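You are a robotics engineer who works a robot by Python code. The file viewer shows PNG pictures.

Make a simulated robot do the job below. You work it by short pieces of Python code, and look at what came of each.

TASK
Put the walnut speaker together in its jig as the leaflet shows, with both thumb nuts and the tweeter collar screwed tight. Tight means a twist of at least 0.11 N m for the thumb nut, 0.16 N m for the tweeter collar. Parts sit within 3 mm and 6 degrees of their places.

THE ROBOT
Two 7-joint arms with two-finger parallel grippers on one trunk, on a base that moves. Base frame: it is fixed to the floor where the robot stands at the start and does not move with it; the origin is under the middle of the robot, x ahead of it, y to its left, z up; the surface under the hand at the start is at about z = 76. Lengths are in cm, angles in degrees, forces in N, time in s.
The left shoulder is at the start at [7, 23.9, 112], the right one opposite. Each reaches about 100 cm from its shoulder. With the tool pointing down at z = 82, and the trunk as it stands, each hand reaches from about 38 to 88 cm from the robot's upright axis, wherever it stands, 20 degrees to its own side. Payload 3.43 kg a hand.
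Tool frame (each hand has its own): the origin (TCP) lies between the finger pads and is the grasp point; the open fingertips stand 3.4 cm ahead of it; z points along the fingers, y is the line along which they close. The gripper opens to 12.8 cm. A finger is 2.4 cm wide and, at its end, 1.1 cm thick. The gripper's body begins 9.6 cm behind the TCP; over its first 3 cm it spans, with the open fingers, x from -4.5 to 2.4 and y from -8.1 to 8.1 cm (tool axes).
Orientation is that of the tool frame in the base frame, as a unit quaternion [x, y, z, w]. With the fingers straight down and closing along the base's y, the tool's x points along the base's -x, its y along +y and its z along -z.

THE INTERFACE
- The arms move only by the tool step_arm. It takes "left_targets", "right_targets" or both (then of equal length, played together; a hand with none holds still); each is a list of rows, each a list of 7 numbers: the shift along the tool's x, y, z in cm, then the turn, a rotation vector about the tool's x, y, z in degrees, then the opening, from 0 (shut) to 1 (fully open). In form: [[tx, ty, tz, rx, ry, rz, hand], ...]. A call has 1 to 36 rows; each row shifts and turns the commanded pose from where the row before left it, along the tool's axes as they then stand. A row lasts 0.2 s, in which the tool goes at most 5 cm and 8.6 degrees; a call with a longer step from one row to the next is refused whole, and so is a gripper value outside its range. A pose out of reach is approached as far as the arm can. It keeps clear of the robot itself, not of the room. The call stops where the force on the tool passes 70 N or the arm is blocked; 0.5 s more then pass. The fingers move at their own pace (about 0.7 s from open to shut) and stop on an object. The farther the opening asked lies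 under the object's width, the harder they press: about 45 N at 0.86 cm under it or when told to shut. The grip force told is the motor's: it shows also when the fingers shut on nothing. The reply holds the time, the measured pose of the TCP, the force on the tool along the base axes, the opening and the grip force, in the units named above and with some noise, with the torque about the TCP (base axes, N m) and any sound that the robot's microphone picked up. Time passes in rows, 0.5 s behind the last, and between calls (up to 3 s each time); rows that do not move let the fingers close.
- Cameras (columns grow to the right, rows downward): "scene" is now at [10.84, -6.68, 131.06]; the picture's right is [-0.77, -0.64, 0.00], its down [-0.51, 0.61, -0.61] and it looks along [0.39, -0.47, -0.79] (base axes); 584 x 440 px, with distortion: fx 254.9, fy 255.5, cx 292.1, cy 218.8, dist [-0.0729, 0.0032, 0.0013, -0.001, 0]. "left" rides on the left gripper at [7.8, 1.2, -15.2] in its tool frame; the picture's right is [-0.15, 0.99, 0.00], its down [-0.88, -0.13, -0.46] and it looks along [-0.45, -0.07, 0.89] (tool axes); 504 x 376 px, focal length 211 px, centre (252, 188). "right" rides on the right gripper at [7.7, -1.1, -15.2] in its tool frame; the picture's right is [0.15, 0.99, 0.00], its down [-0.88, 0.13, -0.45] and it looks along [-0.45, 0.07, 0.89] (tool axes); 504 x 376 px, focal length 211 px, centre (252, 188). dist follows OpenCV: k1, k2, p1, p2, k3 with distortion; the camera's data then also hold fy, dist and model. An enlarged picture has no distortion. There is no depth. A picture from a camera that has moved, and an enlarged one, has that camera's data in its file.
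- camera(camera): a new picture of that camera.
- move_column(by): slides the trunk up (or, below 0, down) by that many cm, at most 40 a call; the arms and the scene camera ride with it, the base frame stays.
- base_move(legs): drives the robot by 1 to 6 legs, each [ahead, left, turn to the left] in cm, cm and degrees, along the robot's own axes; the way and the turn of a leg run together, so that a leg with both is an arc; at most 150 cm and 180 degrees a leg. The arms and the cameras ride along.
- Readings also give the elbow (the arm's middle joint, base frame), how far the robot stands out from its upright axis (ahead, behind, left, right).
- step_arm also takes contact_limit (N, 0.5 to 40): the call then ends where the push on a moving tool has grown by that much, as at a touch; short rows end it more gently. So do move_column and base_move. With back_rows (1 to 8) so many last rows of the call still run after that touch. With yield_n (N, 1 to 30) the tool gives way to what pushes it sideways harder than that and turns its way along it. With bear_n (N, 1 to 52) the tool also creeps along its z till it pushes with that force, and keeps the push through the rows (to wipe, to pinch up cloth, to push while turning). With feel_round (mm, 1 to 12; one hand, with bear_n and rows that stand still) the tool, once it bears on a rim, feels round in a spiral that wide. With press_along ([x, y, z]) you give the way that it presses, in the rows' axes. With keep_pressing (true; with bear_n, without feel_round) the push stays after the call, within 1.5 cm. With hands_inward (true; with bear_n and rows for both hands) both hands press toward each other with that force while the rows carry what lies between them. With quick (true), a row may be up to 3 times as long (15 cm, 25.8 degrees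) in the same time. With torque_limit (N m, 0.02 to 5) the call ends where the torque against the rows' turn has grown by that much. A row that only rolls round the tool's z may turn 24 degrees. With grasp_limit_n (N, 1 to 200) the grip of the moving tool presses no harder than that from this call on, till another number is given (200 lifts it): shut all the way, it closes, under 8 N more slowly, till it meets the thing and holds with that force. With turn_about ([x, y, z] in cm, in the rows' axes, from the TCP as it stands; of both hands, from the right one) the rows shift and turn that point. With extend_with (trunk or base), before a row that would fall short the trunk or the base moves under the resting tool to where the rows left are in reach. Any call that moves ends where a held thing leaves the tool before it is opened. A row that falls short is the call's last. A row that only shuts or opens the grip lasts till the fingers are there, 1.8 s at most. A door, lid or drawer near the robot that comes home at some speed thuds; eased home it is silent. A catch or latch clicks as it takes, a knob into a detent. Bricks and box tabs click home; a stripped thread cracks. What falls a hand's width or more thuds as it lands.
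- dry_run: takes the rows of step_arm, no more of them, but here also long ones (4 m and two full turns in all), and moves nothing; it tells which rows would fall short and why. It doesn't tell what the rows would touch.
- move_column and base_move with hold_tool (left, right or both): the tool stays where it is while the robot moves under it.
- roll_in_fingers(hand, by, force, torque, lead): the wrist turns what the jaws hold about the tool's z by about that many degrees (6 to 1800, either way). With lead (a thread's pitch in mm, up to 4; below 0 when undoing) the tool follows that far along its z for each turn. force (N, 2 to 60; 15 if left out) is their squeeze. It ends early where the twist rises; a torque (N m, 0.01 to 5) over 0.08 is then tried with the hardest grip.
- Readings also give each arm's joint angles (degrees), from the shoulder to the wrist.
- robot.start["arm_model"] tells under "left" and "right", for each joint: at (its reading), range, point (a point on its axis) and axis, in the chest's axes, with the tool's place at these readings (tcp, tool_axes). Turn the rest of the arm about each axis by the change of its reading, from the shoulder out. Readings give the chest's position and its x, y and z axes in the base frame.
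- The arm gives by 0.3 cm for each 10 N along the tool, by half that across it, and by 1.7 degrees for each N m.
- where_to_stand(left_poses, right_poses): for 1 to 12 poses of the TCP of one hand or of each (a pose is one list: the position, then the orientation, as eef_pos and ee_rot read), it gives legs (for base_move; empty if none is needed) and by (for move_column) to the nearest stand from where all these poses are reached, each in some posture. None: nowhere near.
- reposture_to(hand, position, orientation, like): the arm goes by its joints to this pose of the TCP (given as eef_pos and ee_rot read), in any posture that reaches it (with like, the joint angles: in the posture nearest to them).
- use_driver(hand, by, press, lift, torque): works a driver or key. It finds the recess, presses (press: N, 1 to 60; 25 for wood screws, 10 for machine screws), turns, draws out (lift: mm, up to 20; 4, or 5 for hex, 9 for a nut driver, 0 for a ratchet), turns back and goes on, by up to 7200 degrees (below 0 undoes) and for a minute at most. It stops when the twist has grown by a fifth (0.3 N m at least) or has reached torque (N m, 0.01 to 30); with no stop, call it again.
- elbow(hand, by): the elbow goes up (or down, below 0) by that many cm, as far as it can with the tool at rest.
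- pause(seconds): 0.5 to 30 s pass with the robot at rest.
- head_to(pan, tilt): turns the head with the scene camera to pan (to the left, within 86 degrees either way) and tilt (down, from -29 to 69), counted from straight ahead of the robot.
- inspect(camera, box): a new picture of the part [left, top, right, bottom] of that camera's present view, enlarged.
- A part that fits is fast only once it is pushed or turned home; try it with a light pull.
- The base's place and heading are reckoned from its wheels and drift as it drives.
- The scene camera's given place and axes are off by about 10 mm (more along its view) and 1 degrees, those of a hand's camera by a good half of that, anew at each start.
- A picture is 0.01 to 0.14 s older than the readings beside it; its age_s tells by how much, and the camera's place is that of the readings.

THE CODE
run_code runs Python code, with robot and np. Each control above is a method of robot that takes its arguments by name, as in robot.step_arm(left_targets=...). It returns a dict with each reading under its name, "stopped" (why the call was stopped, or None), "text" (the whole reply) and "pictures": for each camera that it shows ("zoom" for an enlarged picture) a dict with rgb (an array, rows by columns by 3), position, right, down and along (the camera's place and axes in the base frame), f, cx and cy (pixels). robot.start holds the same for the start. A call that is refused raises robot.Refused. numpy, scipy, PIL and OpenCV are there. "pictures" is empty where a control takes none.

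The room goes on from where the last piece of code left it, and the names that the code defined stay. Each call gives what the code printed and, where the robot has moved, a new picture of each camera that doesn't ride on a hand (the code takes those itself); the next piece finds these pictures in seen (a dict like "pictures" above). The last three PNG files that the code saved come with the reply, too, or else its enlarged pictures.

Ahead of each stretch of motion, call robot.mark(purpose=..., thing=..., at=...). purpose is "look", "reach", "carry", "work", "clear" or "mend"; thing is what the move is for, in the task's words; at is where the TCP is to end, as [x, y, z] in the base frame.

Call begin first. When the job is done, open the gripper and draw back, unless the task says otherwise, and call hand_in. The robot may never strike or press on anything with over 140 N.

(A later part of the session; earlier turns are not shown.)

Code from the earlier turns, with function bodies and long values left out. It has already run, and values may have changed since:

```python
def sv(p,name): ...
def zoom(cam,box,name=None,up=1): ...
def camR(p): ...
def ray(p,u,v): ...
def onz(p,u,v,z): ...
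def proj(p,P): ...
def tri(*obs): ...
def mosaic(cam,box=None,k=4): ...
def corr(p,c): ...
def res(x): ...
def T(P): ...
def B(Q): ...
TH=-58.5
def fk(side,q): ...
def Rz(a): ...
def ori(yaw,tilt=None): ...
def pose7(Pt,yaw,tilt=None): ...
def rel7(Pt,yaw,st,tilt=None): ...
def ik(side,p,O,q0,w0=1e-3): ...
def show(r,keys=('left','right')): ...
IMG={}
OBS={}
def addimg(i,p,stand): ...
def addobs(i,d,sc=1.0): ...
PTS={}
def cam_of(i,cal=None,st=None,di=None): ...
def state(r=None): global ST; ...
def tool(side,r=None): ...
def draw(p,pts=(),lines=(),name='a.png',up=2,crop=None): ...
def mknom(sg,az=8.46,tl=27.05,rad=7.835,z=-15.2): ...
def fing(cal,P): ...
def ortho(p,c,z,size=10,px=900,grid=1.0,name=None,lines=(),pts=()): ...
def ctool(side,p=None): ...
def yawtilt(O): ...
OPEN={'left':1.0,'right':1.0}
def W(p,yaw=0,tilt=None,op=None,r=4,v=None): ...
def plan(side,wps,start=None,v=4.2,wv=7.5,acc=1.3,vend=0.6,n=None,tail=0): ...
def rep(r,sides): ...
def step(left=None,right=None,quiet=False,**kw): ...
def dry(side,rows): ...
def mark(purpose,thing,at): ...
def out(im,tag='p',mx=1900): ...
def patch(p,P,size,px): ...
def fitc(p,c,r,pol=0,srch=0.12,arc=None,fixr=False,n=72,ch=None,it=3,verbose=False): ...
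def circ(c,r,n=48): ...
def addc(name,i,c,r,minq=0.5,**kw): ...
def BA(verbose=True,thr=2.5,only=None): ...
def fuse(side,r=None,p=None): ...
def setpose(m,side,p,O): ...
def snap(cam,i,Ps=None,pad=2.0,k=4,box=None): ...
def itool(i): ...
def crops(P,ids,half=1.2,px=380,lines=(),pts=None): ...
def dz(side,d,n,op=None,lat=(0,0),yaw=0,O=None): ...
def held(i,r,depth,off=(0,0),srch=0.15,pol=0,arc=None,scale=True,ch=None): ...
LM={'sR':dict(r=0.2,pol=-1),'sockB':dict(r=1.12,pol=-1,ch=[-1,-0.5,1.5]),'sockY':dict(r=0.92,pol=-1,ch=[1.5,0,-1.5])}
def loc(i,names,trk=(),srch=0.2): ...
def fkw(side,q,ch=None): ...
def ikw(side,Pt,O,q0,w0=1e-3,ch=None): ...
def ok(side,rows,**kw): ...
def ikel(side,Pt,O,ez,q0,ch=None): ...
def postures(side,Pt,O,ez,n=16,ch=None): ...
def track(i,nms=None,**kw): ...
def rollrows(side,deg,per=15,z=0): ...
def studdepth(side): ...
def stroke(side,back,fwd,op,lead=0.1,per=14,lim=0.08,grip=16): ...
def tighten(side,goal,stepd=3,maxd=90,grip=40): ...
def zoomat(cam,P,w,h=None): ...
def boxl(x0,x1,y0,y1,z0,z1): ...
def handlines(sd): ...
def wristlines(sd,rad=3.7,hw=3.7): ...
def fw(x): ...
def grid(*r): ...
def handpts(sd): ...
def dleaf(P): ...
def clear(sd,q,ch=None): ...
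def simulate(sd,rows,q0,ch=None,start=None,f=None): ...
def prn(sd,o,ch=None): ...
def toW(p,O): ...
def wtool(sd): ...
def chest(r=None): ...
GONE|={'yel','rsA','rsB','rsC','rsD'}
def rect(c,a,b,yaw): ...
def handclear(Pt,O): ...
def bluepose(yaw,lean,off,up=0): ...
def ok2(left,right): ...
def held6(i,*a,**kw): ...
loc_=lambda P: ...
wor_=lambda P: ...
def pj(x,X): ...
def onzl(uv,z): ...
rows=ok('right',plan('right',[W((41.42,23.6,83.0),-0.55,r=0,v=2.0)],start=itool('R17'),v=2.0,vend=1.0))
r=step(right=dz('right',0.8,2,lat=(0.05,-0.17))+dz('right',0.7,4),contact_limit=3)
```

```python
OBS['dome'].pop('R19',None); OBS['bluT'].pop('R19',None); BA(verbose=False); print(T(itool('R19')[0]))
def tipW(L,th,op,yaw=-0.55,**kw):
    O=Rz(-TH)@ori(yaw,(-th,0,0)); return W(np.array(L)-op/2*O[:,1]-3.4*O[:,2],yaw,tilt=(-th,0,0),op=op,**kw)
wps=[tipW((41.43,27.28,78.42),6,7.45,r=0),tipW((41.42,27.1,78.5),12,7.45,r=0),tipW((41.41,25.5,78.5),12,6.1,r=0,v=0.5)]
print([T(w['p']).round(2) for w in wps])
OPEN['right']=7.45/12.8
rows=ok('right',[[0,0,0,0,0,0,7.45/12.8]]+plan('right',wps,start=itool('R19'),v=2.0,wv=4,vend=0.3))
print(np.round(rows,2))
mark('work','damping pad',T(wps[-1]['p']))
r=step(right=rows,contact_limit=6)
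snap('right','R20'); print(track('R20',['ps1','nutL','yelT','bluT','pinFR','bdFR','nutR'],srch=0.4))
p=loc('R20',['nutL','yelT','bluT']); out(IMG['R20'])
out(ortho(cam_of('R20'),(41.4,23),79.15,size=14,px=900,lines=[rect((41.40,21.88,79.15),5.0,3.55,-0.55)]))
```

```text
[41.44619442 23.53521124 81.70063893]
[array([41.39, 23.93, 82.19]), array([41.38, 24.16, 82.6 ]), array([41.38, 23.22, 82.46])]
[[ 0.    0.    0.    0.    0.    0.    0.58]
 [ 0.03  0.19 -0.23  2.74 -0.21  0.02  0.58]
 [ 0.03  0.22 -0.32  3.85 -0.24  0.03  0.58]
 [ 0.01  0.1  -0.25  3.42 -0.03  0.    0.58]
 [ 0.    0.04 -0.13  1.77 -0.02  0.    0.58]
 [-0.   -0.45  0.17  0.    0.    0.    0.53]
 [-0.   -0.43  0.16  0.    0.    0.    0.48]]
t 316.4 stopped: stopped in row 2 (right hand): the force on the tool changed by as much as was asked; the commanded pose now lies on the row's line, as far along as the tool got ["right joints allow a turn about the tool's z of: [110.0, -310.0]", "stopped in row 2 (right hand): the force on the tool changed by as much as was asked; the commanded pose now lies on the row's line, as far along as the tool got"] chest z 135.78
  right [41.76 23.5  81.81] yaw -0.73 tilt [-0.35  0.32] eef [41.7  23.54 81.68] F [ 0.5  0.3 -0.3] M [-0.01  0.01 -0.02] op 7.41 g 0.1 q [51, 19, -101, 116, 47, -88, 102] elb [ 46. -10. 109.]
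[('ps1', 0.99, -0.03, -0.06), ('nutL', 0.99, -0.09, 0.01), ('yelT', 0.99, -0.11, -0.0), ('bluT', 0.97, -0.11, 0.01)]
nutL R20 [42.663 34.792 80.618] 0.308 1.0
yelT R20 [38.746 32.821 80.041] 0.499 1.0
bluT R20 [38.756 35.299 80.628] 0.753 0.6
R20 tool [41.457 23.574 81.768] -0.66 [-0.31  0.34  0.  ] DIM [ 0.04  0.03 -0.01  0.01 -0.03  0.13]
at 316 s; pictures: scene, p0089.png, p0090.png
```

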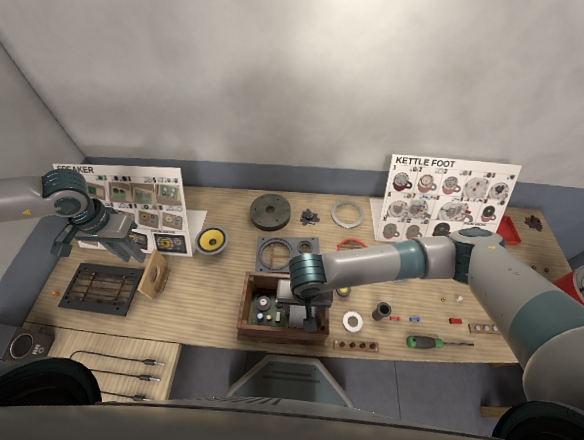

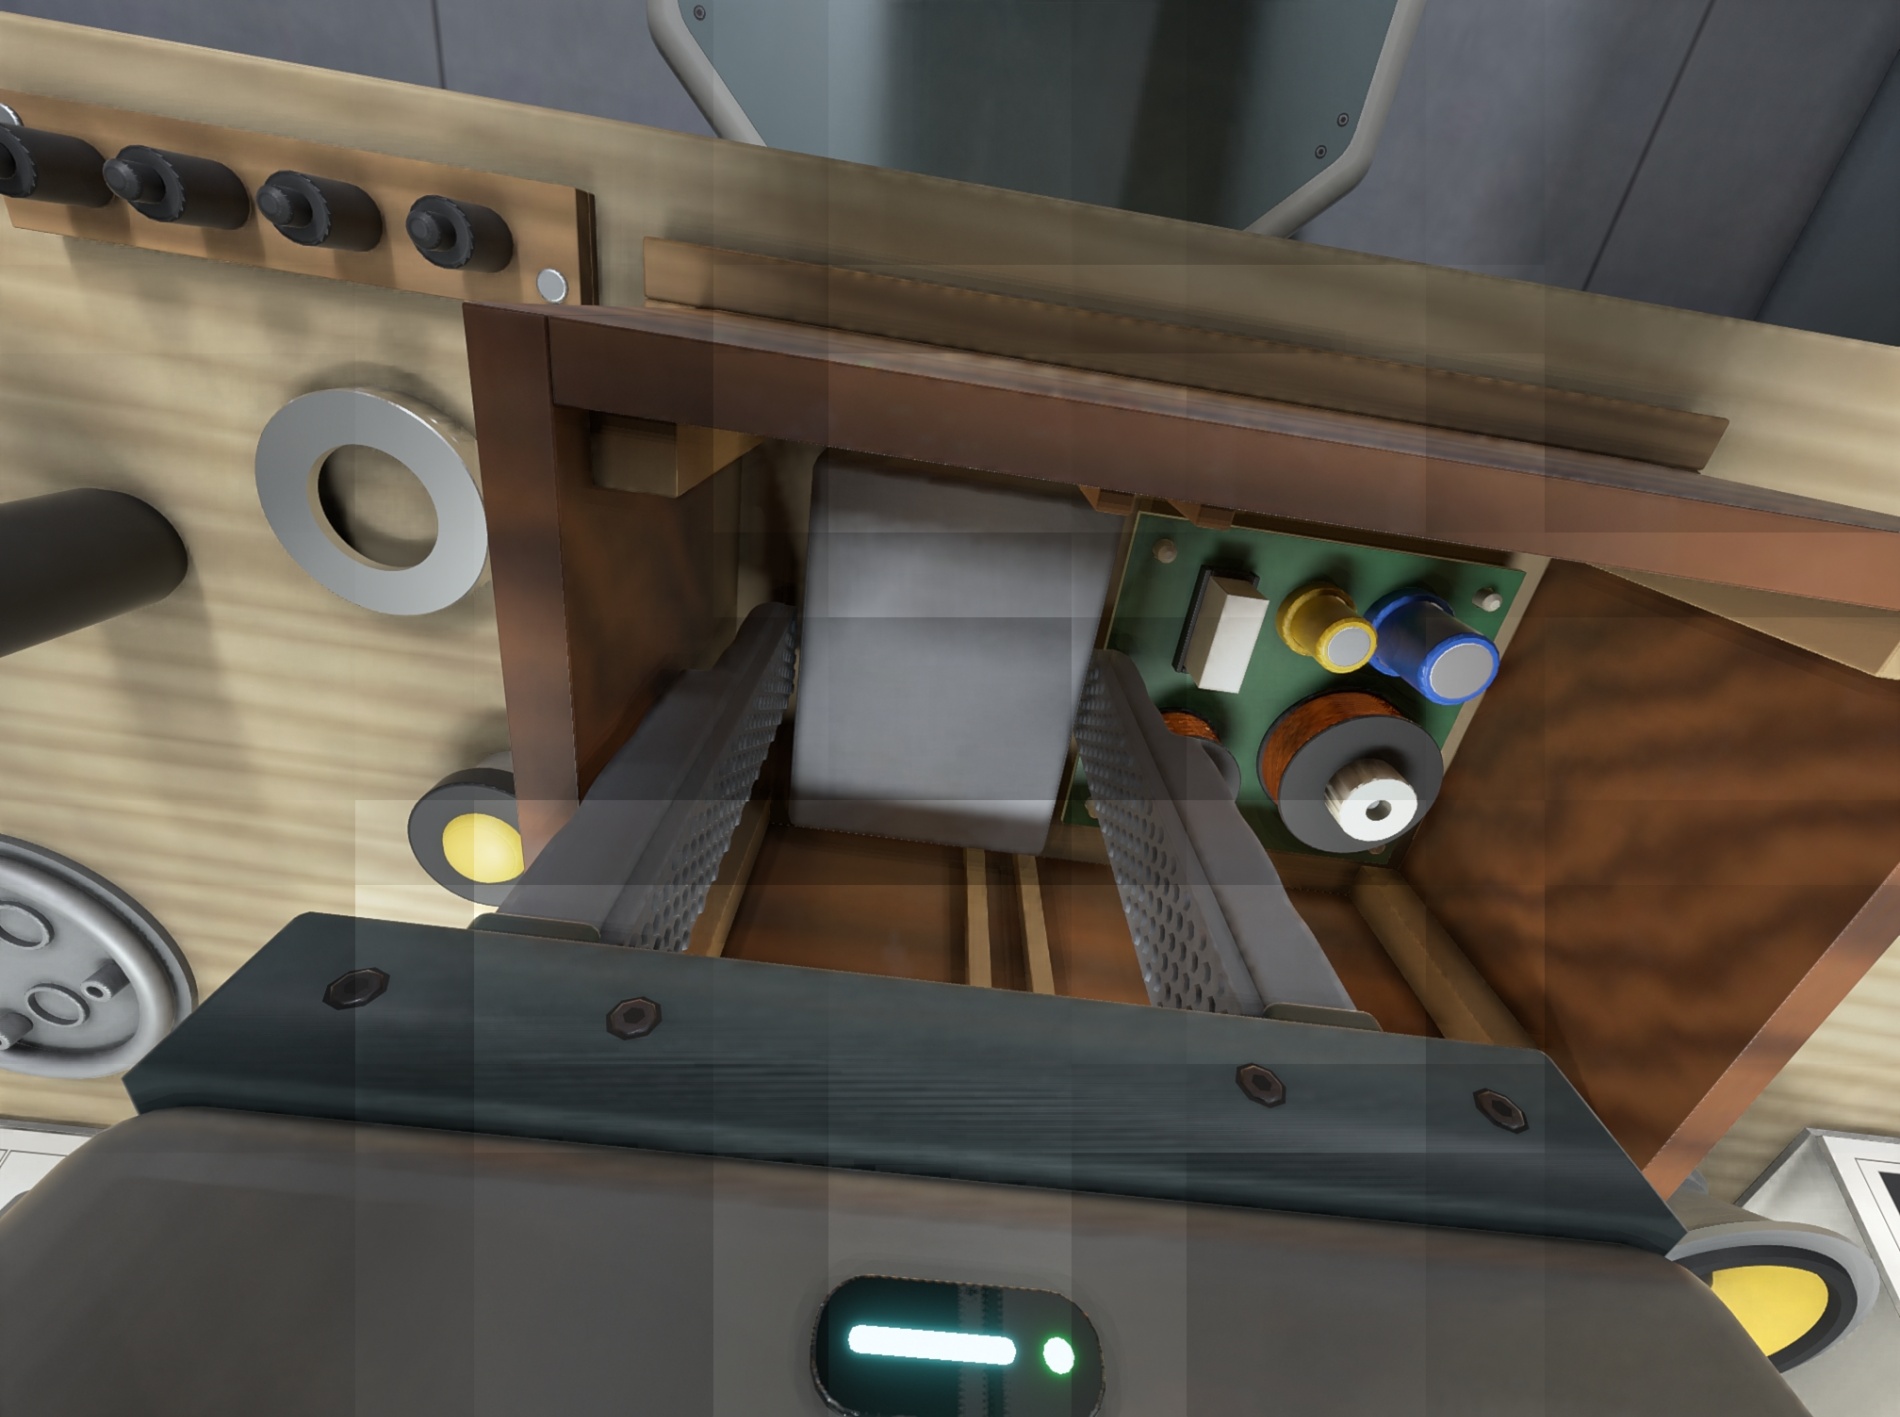

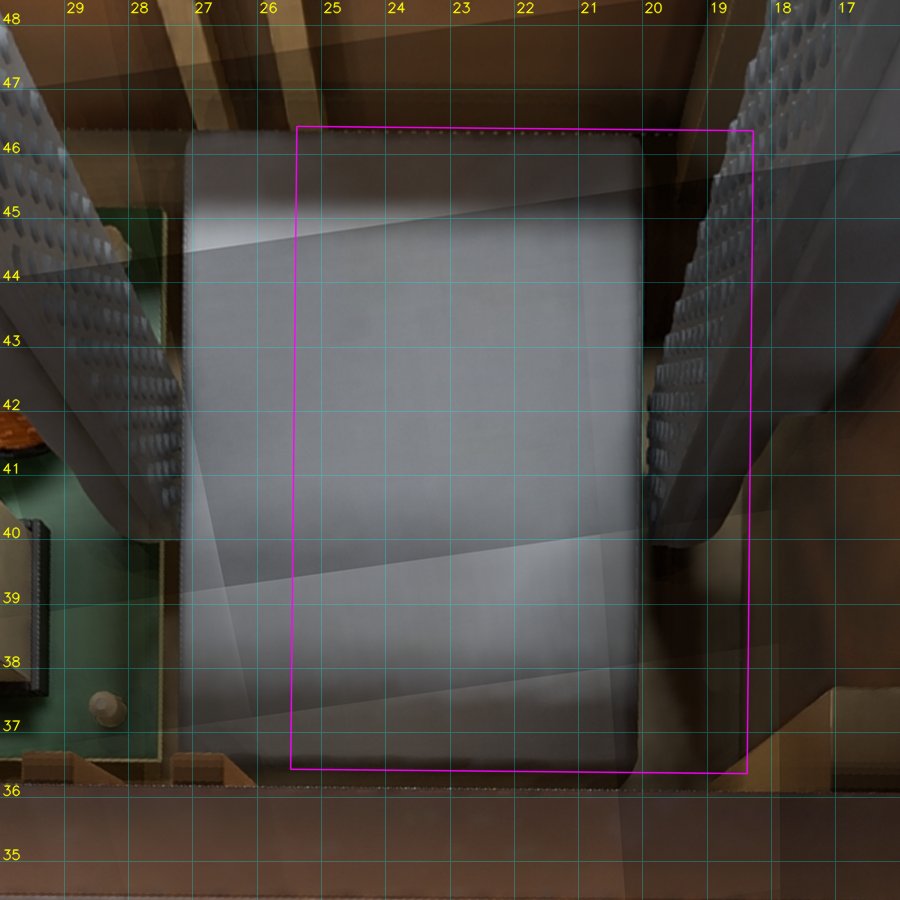

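```python
for n in ['nutL','yelT','bluT']: OBS[n].pop('R20',None)
BA(verbose=False); print(T(itool('R20')[0]),yawtilt(itool('R20')[1]))
wps=[tipW((41.42,27.33,78.45),6,7.45,r=0),tipW((41.41,27.1,78.5),12,7.45,r=0),tipW((41.39,25.45,78.5),12,6.1,r=0,v=0.5)]
rows=ok('right',plan('right',wps,start=itool('R20'),v=2.0,wv=4,vend=0.3))
r=step(right=rows,contact_limit=10)
snap('right','R21'); print(track('R21',['ps1','ps2','dome','colT'],srch=0.4)); BA(verbose=False)
print(T(itool('R21')[0]),yawtilt(itool('R21')[1]))
for n in ['nutL','yelT','bluT','nutR']:
    d=dict(LM[n]); rr=d.pop('r'); print(n,T(PTS[n]).round(2),fitc(cam_of('R21'),T(PTS[n]),rr,srch=0.25,**d))
out(IMG['R21'])
out(ortho(cam_of('R21'),(41.4,23),79.15,size=14,px=900,lines=[rect((41.40,21.88,79.15),5.0,3.55,-0.55)]))
```

```text
[41.41680068 23.58261013 81.72787205] (np.float64(-0.5256790678656885), array([-0.32160851,  0.33947416,  0.        ]))
t 318.1 stopped: None ["right joints allow a turn about the tool's z of: [80.0, -300.0]"] chest z 135.78
  right [41.76 23.24 82.63] yaw -0.78 tilt [-12.64  -0.3 ] eef [41.77 23.19 82.61] F [-0.3 -0.5 -0.1] M [-0.   -0.04 -0.03] op 6.24 g 0.0 q [52, 12, -102, 112, 51, -100, 105] elb [ 47.  -5. 110.]
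[('ps1', 0.96, 0.0, -0.08)]
[41.42123215 23.265478   82.60317219] (np.float64(-0.5473258352287257), array([-12.57449517,  -0.35406847,   0.        ]))
nutL [42.72 34.86 80.62] (array([42.61040252, 34.81837337, 80.62113002]), np.float64(0.3105712370114193), 1.0)
yelT [38.8  32.91 80.04] (array([38.70322992, 32.84860763, 80.0437381 ]), np.float64(0.4981672411235852), 1.0)
bluT [38.83 35.32 80.63] (array([38.72002557, 35.24750024, 80.63021759]), np.float64(0.6874564292361126), 1.0)
nutR [43.27 30.26 80.61] (array([43.25213975, 30.34453226, 80.61358154]), np.float64(0.17852458389668407), 0.5694444444444444)
at 318 s; pictures: scene, p0091.png, p0092.png
```

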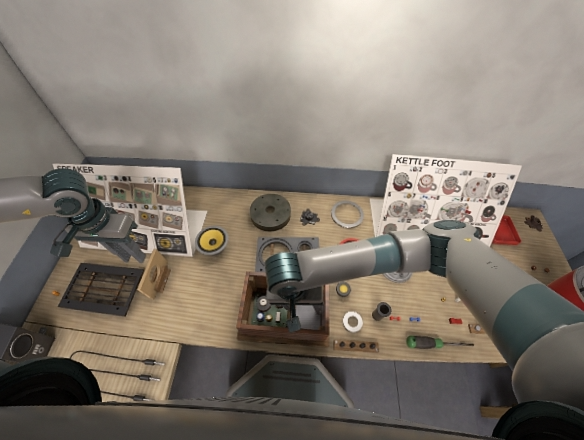

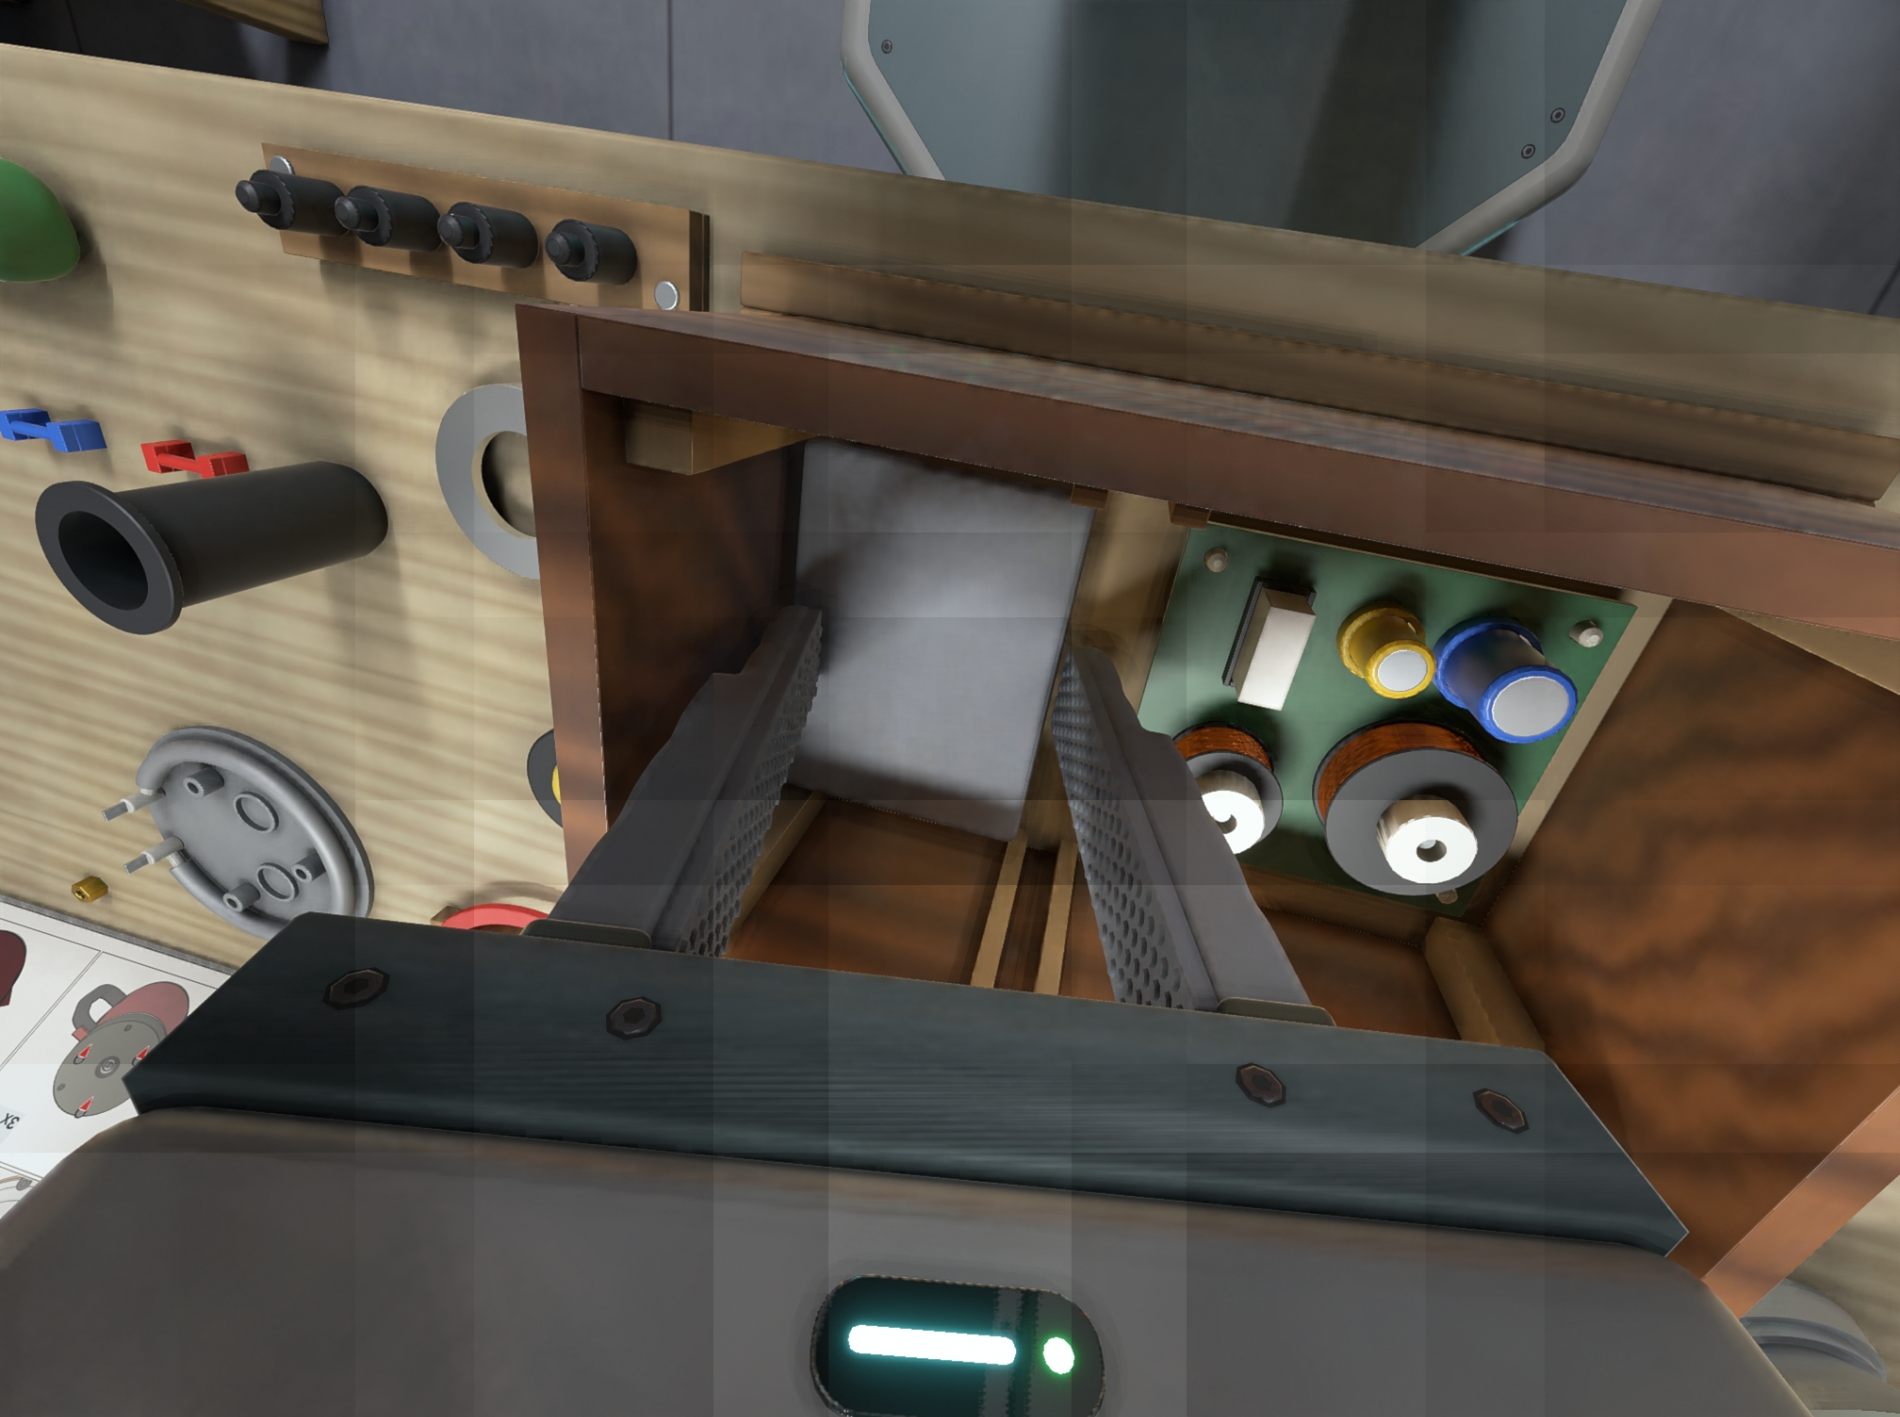

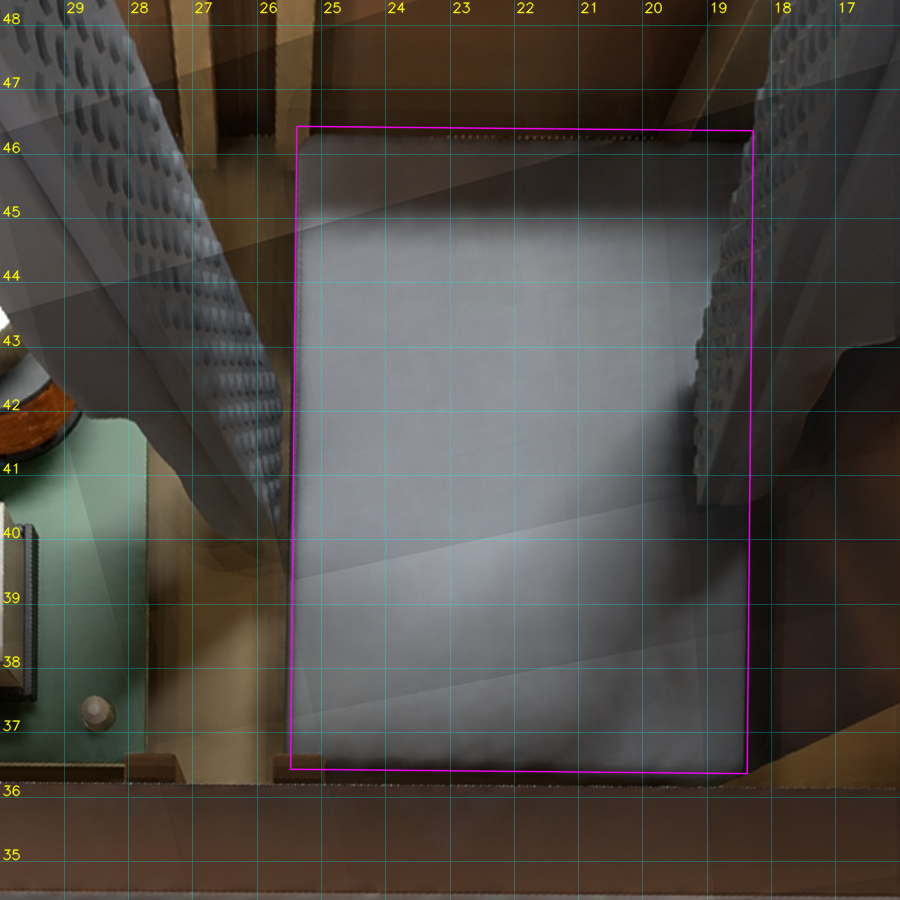

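```python
CABPTS=['ciFL','pinFR','pinBR','railBR','railBL','ciBR','ciBL','ciFR','soFR','soBR','soBL','soFL','sR','sockB','sockY','sL','bdFR','railFR','railFL','nutR','nutL','yelT','bluT']
print([(n,T(PTS[n]).round(2)) for n in ['brT','brT2','brU','brU2','bs','tubeT','bhBL','bhBR','bhFR','bhFL','bBL','bBR']])
a=ortho(cam_of('L29'),(48.3,69.1),85.5,size=16,px=900,lines=[rect((48.3,69.1,85.5),6.4,0.45,-0.4)])
b=ortho(cam_of('S6'),(48.3,69.1),85.5,size=16,px=900,lines=[rect((48.3,69.1,85.5),6.4,0.45,-0.4)])
out(np.hstack([a,b]))
out(np.hstack([ortho(cam_of(i),(59.8,29),77.75,size=23,px=900) for i in ['S6','R16']]))
```

```text
[('brT', array([41.89, 69.62, 85.48])), ('brT2', array([41.92, 68.68, 85.47])), ('brU', array([54.69, 69.5 , 85.49])), ('brU2', array([54.5 , 68.52, 85.54])), ('bs', array([48.28, 67.39, 76.56])), ('tubeT', array([41.85,  1.23, 83.08])), ('bhBL', array([64.64, 37.75, 77.93])), ('bhBR', array([65.76, 20.79, 77.89])), ('bhFR', array([54.6 , 20.09, 77.89])), ('bhFL', array([53.47, 36.96, 77.92])), ('bBL', array([65.26, 39.77, 77.9 ])), ('bBR', array([66.63, 18.92, 77.86]))]
at 318 s; pictures: p0093.png, p0094.png
```

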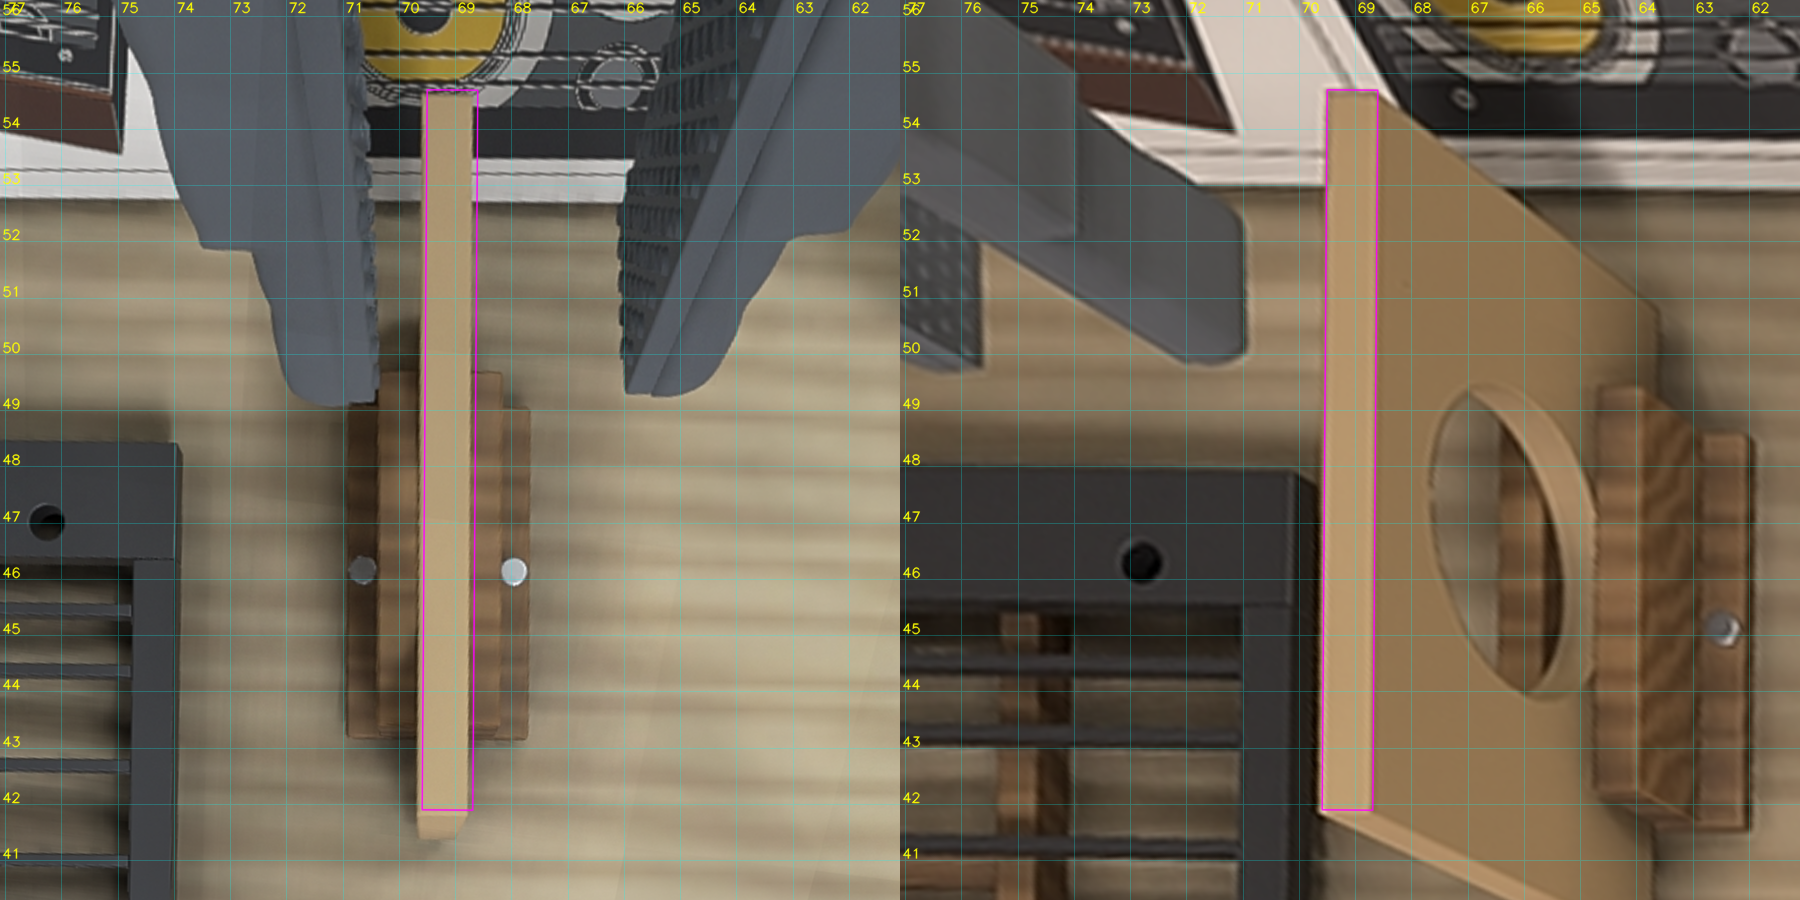

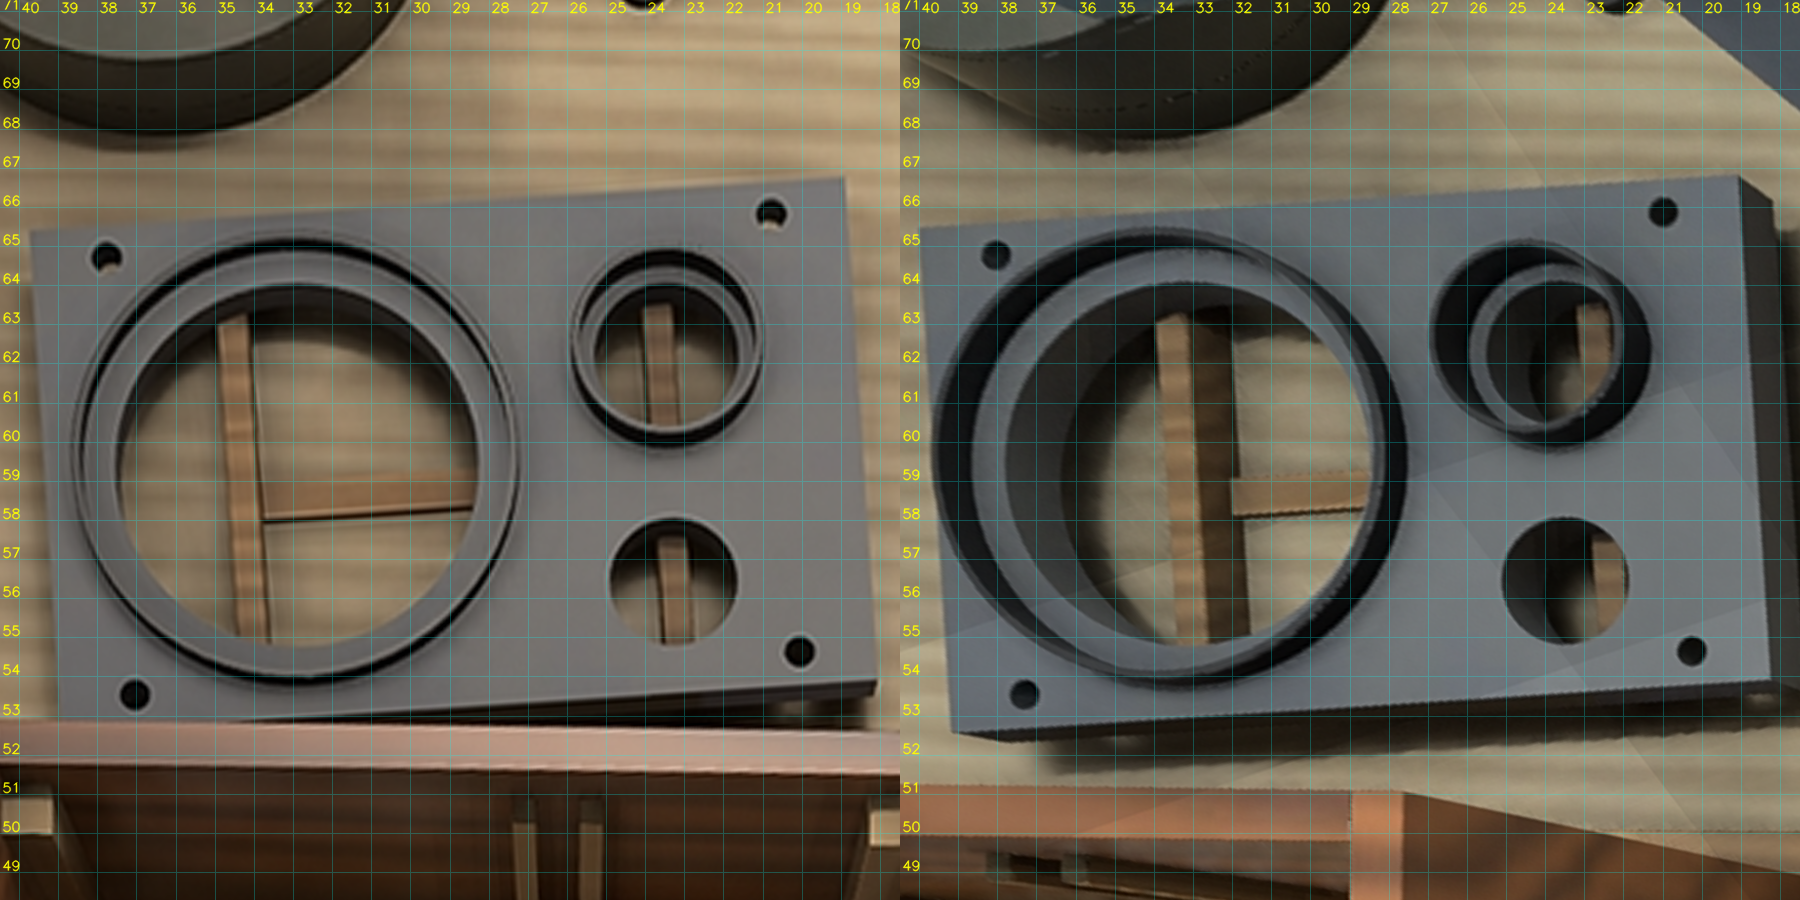

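```python
GONE.update(CABPTS)   # the cabinet shifted about 1 mm: its old landmarks are retired
mark('reach','brace',(48.25,69.15,86.9))
R_=plan('right',[W((41.4,24.3,86.8),-0.55,tilt=(-8,0,0),op=5.8,r=2),W((41.4,24.2,93),-0.55,op=5.5,r=2.5),W((41.8,6,92.5),0,r=4),W((41.85,1.23,88.0),0,op=5.4)],start=itool('R21'))
L_=plan('left',[W((48.25,69.15,87.9),-0.4,op=2.6)],start=wtool('left'),n=len(R_)//2)
prn('right',simulate('right',R_,r['right_joint angles']))
L_=[[0,0,0,0,0,0,OPEN['left']]]*(len(R_)-len(L_))+L_
ok2(L_,R_); r=step(left=L_,right=R_)
snap('left','L30'); snap('right','R22'); snap('scene','S7',box=[180,170,420,360])
for i in ['L30','R22','S7']: print(i,track(i,srch=0.4))
BA(only=['L30','R22','S7'])
for i in ['L30','R22']: print(T(itool(i)[0]),yawtilt(itool(i)[1]))
out(IMG['L30']); out(IMG['R22']); out(IMG['S7'])
```

```text
[41.2 23.7 84.1] [53, 12, -101, 114, 52, -100, 106] 0.0 [ 47.  -5. 110.] [34.6 39.9 42.9 42.9]
[41.1 24.2 86.8] [54, 13, -99, 118, 54, -100, 106] 0.0 [ 48.  -6. 111.] [35.4 41.3 42.9 42.8]
[41.1 24.3 90.6] [56, 16, -95, 124, 56, -100, 108] 0.0 [ 48.  -7. 112.] [37.4 44.1 42.9 42.9]
[41.2 21.7 93.1] [57, 21, -93, 130, 57, -98, 107] 0.0 [ 48. -11. 114.] [40.5 47.9 42.8 42.8]
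[41.3 17.5 93. ] [58, 27, -93, 134, 56, -96, 104] 0.0 [ 47. -16. 115.] [44.  51.  42.8 42.7]
[41.4 13.4 92.9] [58, 34, -94, 136, 56, -94, 100] 0.0 [ 45. -20. 116.] [47.4 54.2 42.7 42.6]
[41.5  9.3 92.7] [58, 41, -94, 138, 55, -91, 96] 0.0 [ 42. -25. 118.] [50.9 57.5 42.6 42.5]
[41.5  5.7 91.8] [57, 47, -95, 138, 54, -88, 91] 0.0 [ 39. -28. 119.] [53.8 60.3 42.5 42.5]
[41.6  3.4 90.2] [56, 50, -96, 136, 52, -84, 88] 0.0 [ 37. -30. 119.] [55.5 61.8 42.5 42.4]
[41.6  2.  88.9] [55, 52, -96, 135, 50, -82, 85] 0.0 [ 36. -31. 119.] [56.5 62.7 42.4 42.4]
[41.6  1.3 88.2] [55, 53, -97, 134, 50, -81, 84] 0.0 [ 36. -31. 119.] [57.  63.2 42.4 42.4]
t 321.0 stopped: None ["left joints allow a turn about the tool's z of: [50.0, -300.0]", "right joints allow a turn about the tool's z of: [120.0, -280.0]"] chest z 135.32
  left [48.58 69.05 87.9 ] yaw -0.64 tilt [0.16 0.08] eef [48.5  69.11 87.8 ] F [-0.7  0.4 -0.1] M [-0.02  0.01  0.  ] op 2.63 g 0.1 q [84, 74, -126, 119, -115, 56, -125] elb [ 30.  90. 132.]
  right [42.05  1.24 87.97] yaw -0.23 tilt [0.08 0.18] eef [42.06  1.11 87.91] F [ 0.4  0.6 -0.6] M [0.02 0.01 0.  ] op 5.53 g 0.1 q [55, 53, -97, 134, 50, -81, 84] elb [ 36. -31. 119.]
L30 [('gh', 0.99, -0.07, -0.06), ('bhFL', 1.0, -0.04, 0.05)]
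R22 [('bhFR', 1.0, 0.03, -0.04), ('jsR', 0.93, -0.01, -0.04), ('ps2', 0.95, -0.02, -0.0), ('kb1', 0.98, 0.06, 0.07), ('leafB', 0.99, 0.19, 0.0), ('wh', 0.98, -0.03, -0.03), ('fs1', 0.96, -0.02, -0.04), ('colT', 0.99, 0.13, 0.34)]
S7 [('bhBL', 0.99, 0.01, 0.01), ('bhBR', 0.99, 0.1, -0.09), ('bhFR', 1.0, 0.0, 0.01), ('conn', 0.97, 0.08, 0.03), ('k1', 1.0, 0.03, 0.02), ('k2', 1.0, 0.04, -0.01), ('k3', 1.0, 0.05, 0.02), ('k4', 1.0, 0.02, 0.02), ('k5', 1.0, 0.04, 0.02), ('k6', 0.99, -0.01, 0.02), ('ps1', 0.99, -0.0, -0.04), ('ps2', 0.94, 0.06, -0.04), ('kb1', 0.99, 0.0, 0.05), ('kb2', 0.99, 0.03, -0.04), ('bBR', 0.99, 0.13, -0.02), ('bBL', 0.89, 0.2, -0.29), ('leafR', 0.99, 0.05, 0.03), ('leafB', 0.99, 0.05, 0.05), ('kleafB', 0.96, 0.04, -0.01), ('bhFL', 1.0, -0.02, 0.02), ('dome', 0.99, -0.04, 0.01), ('colT', 0.98, 0.37, -0.26)]
scene [ 0.201 -0.178  1.486 -0.265  0.506 -0.209] sd [0.07 0.08 0.06 0.06 0.05 0.05]
left [ 0.049  0.081  0.084 -0.387  0.206  0.29 ] sd [0.02 0.03 0.05 0.05 0.04 0.04]
right [ 0.299 -0.35  -0.598  0.35  -0.088 -0.121] sd [0.03 0.03 0.05 0.05 0.04 0.04]
stands {0: array([-0.42, -0.11, -0.23]), 2: array([ 0.02, -0.1 ,  0.05]), 3: array([-0.21, -0.15,  0.12]), 4: array([-0.21,  0.12,  0.21])} rms 0.56
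L30 2 [ 0.05  0.01 -0.05 -0.    0.03 -0.04] []
R22 8 [ 0.02  0.    0.02  0.02 -0.03  0.01] [('colT', [-10.7, 5.4])]
S7 22 [-0.    0.01 -0.01 -0.01  0.02  0.02] [('bBL', [-0.6, 3.3]), ('colT', [2.5, 5.7])]
[48.08137757 69.20193579 87.89520925] (np.float64(-0.40186686645121844), array([ 0.18845816,  0.09262225, -0.        ]))
[41.84554357  1.22395223 87.92086342] (np.float64(0.04019836744999276), array([ 0.08850063,  0.21165068, -0.        ]))
at 321 s; pictures: scene, p0095.png, p0096.png, p0097.png
```

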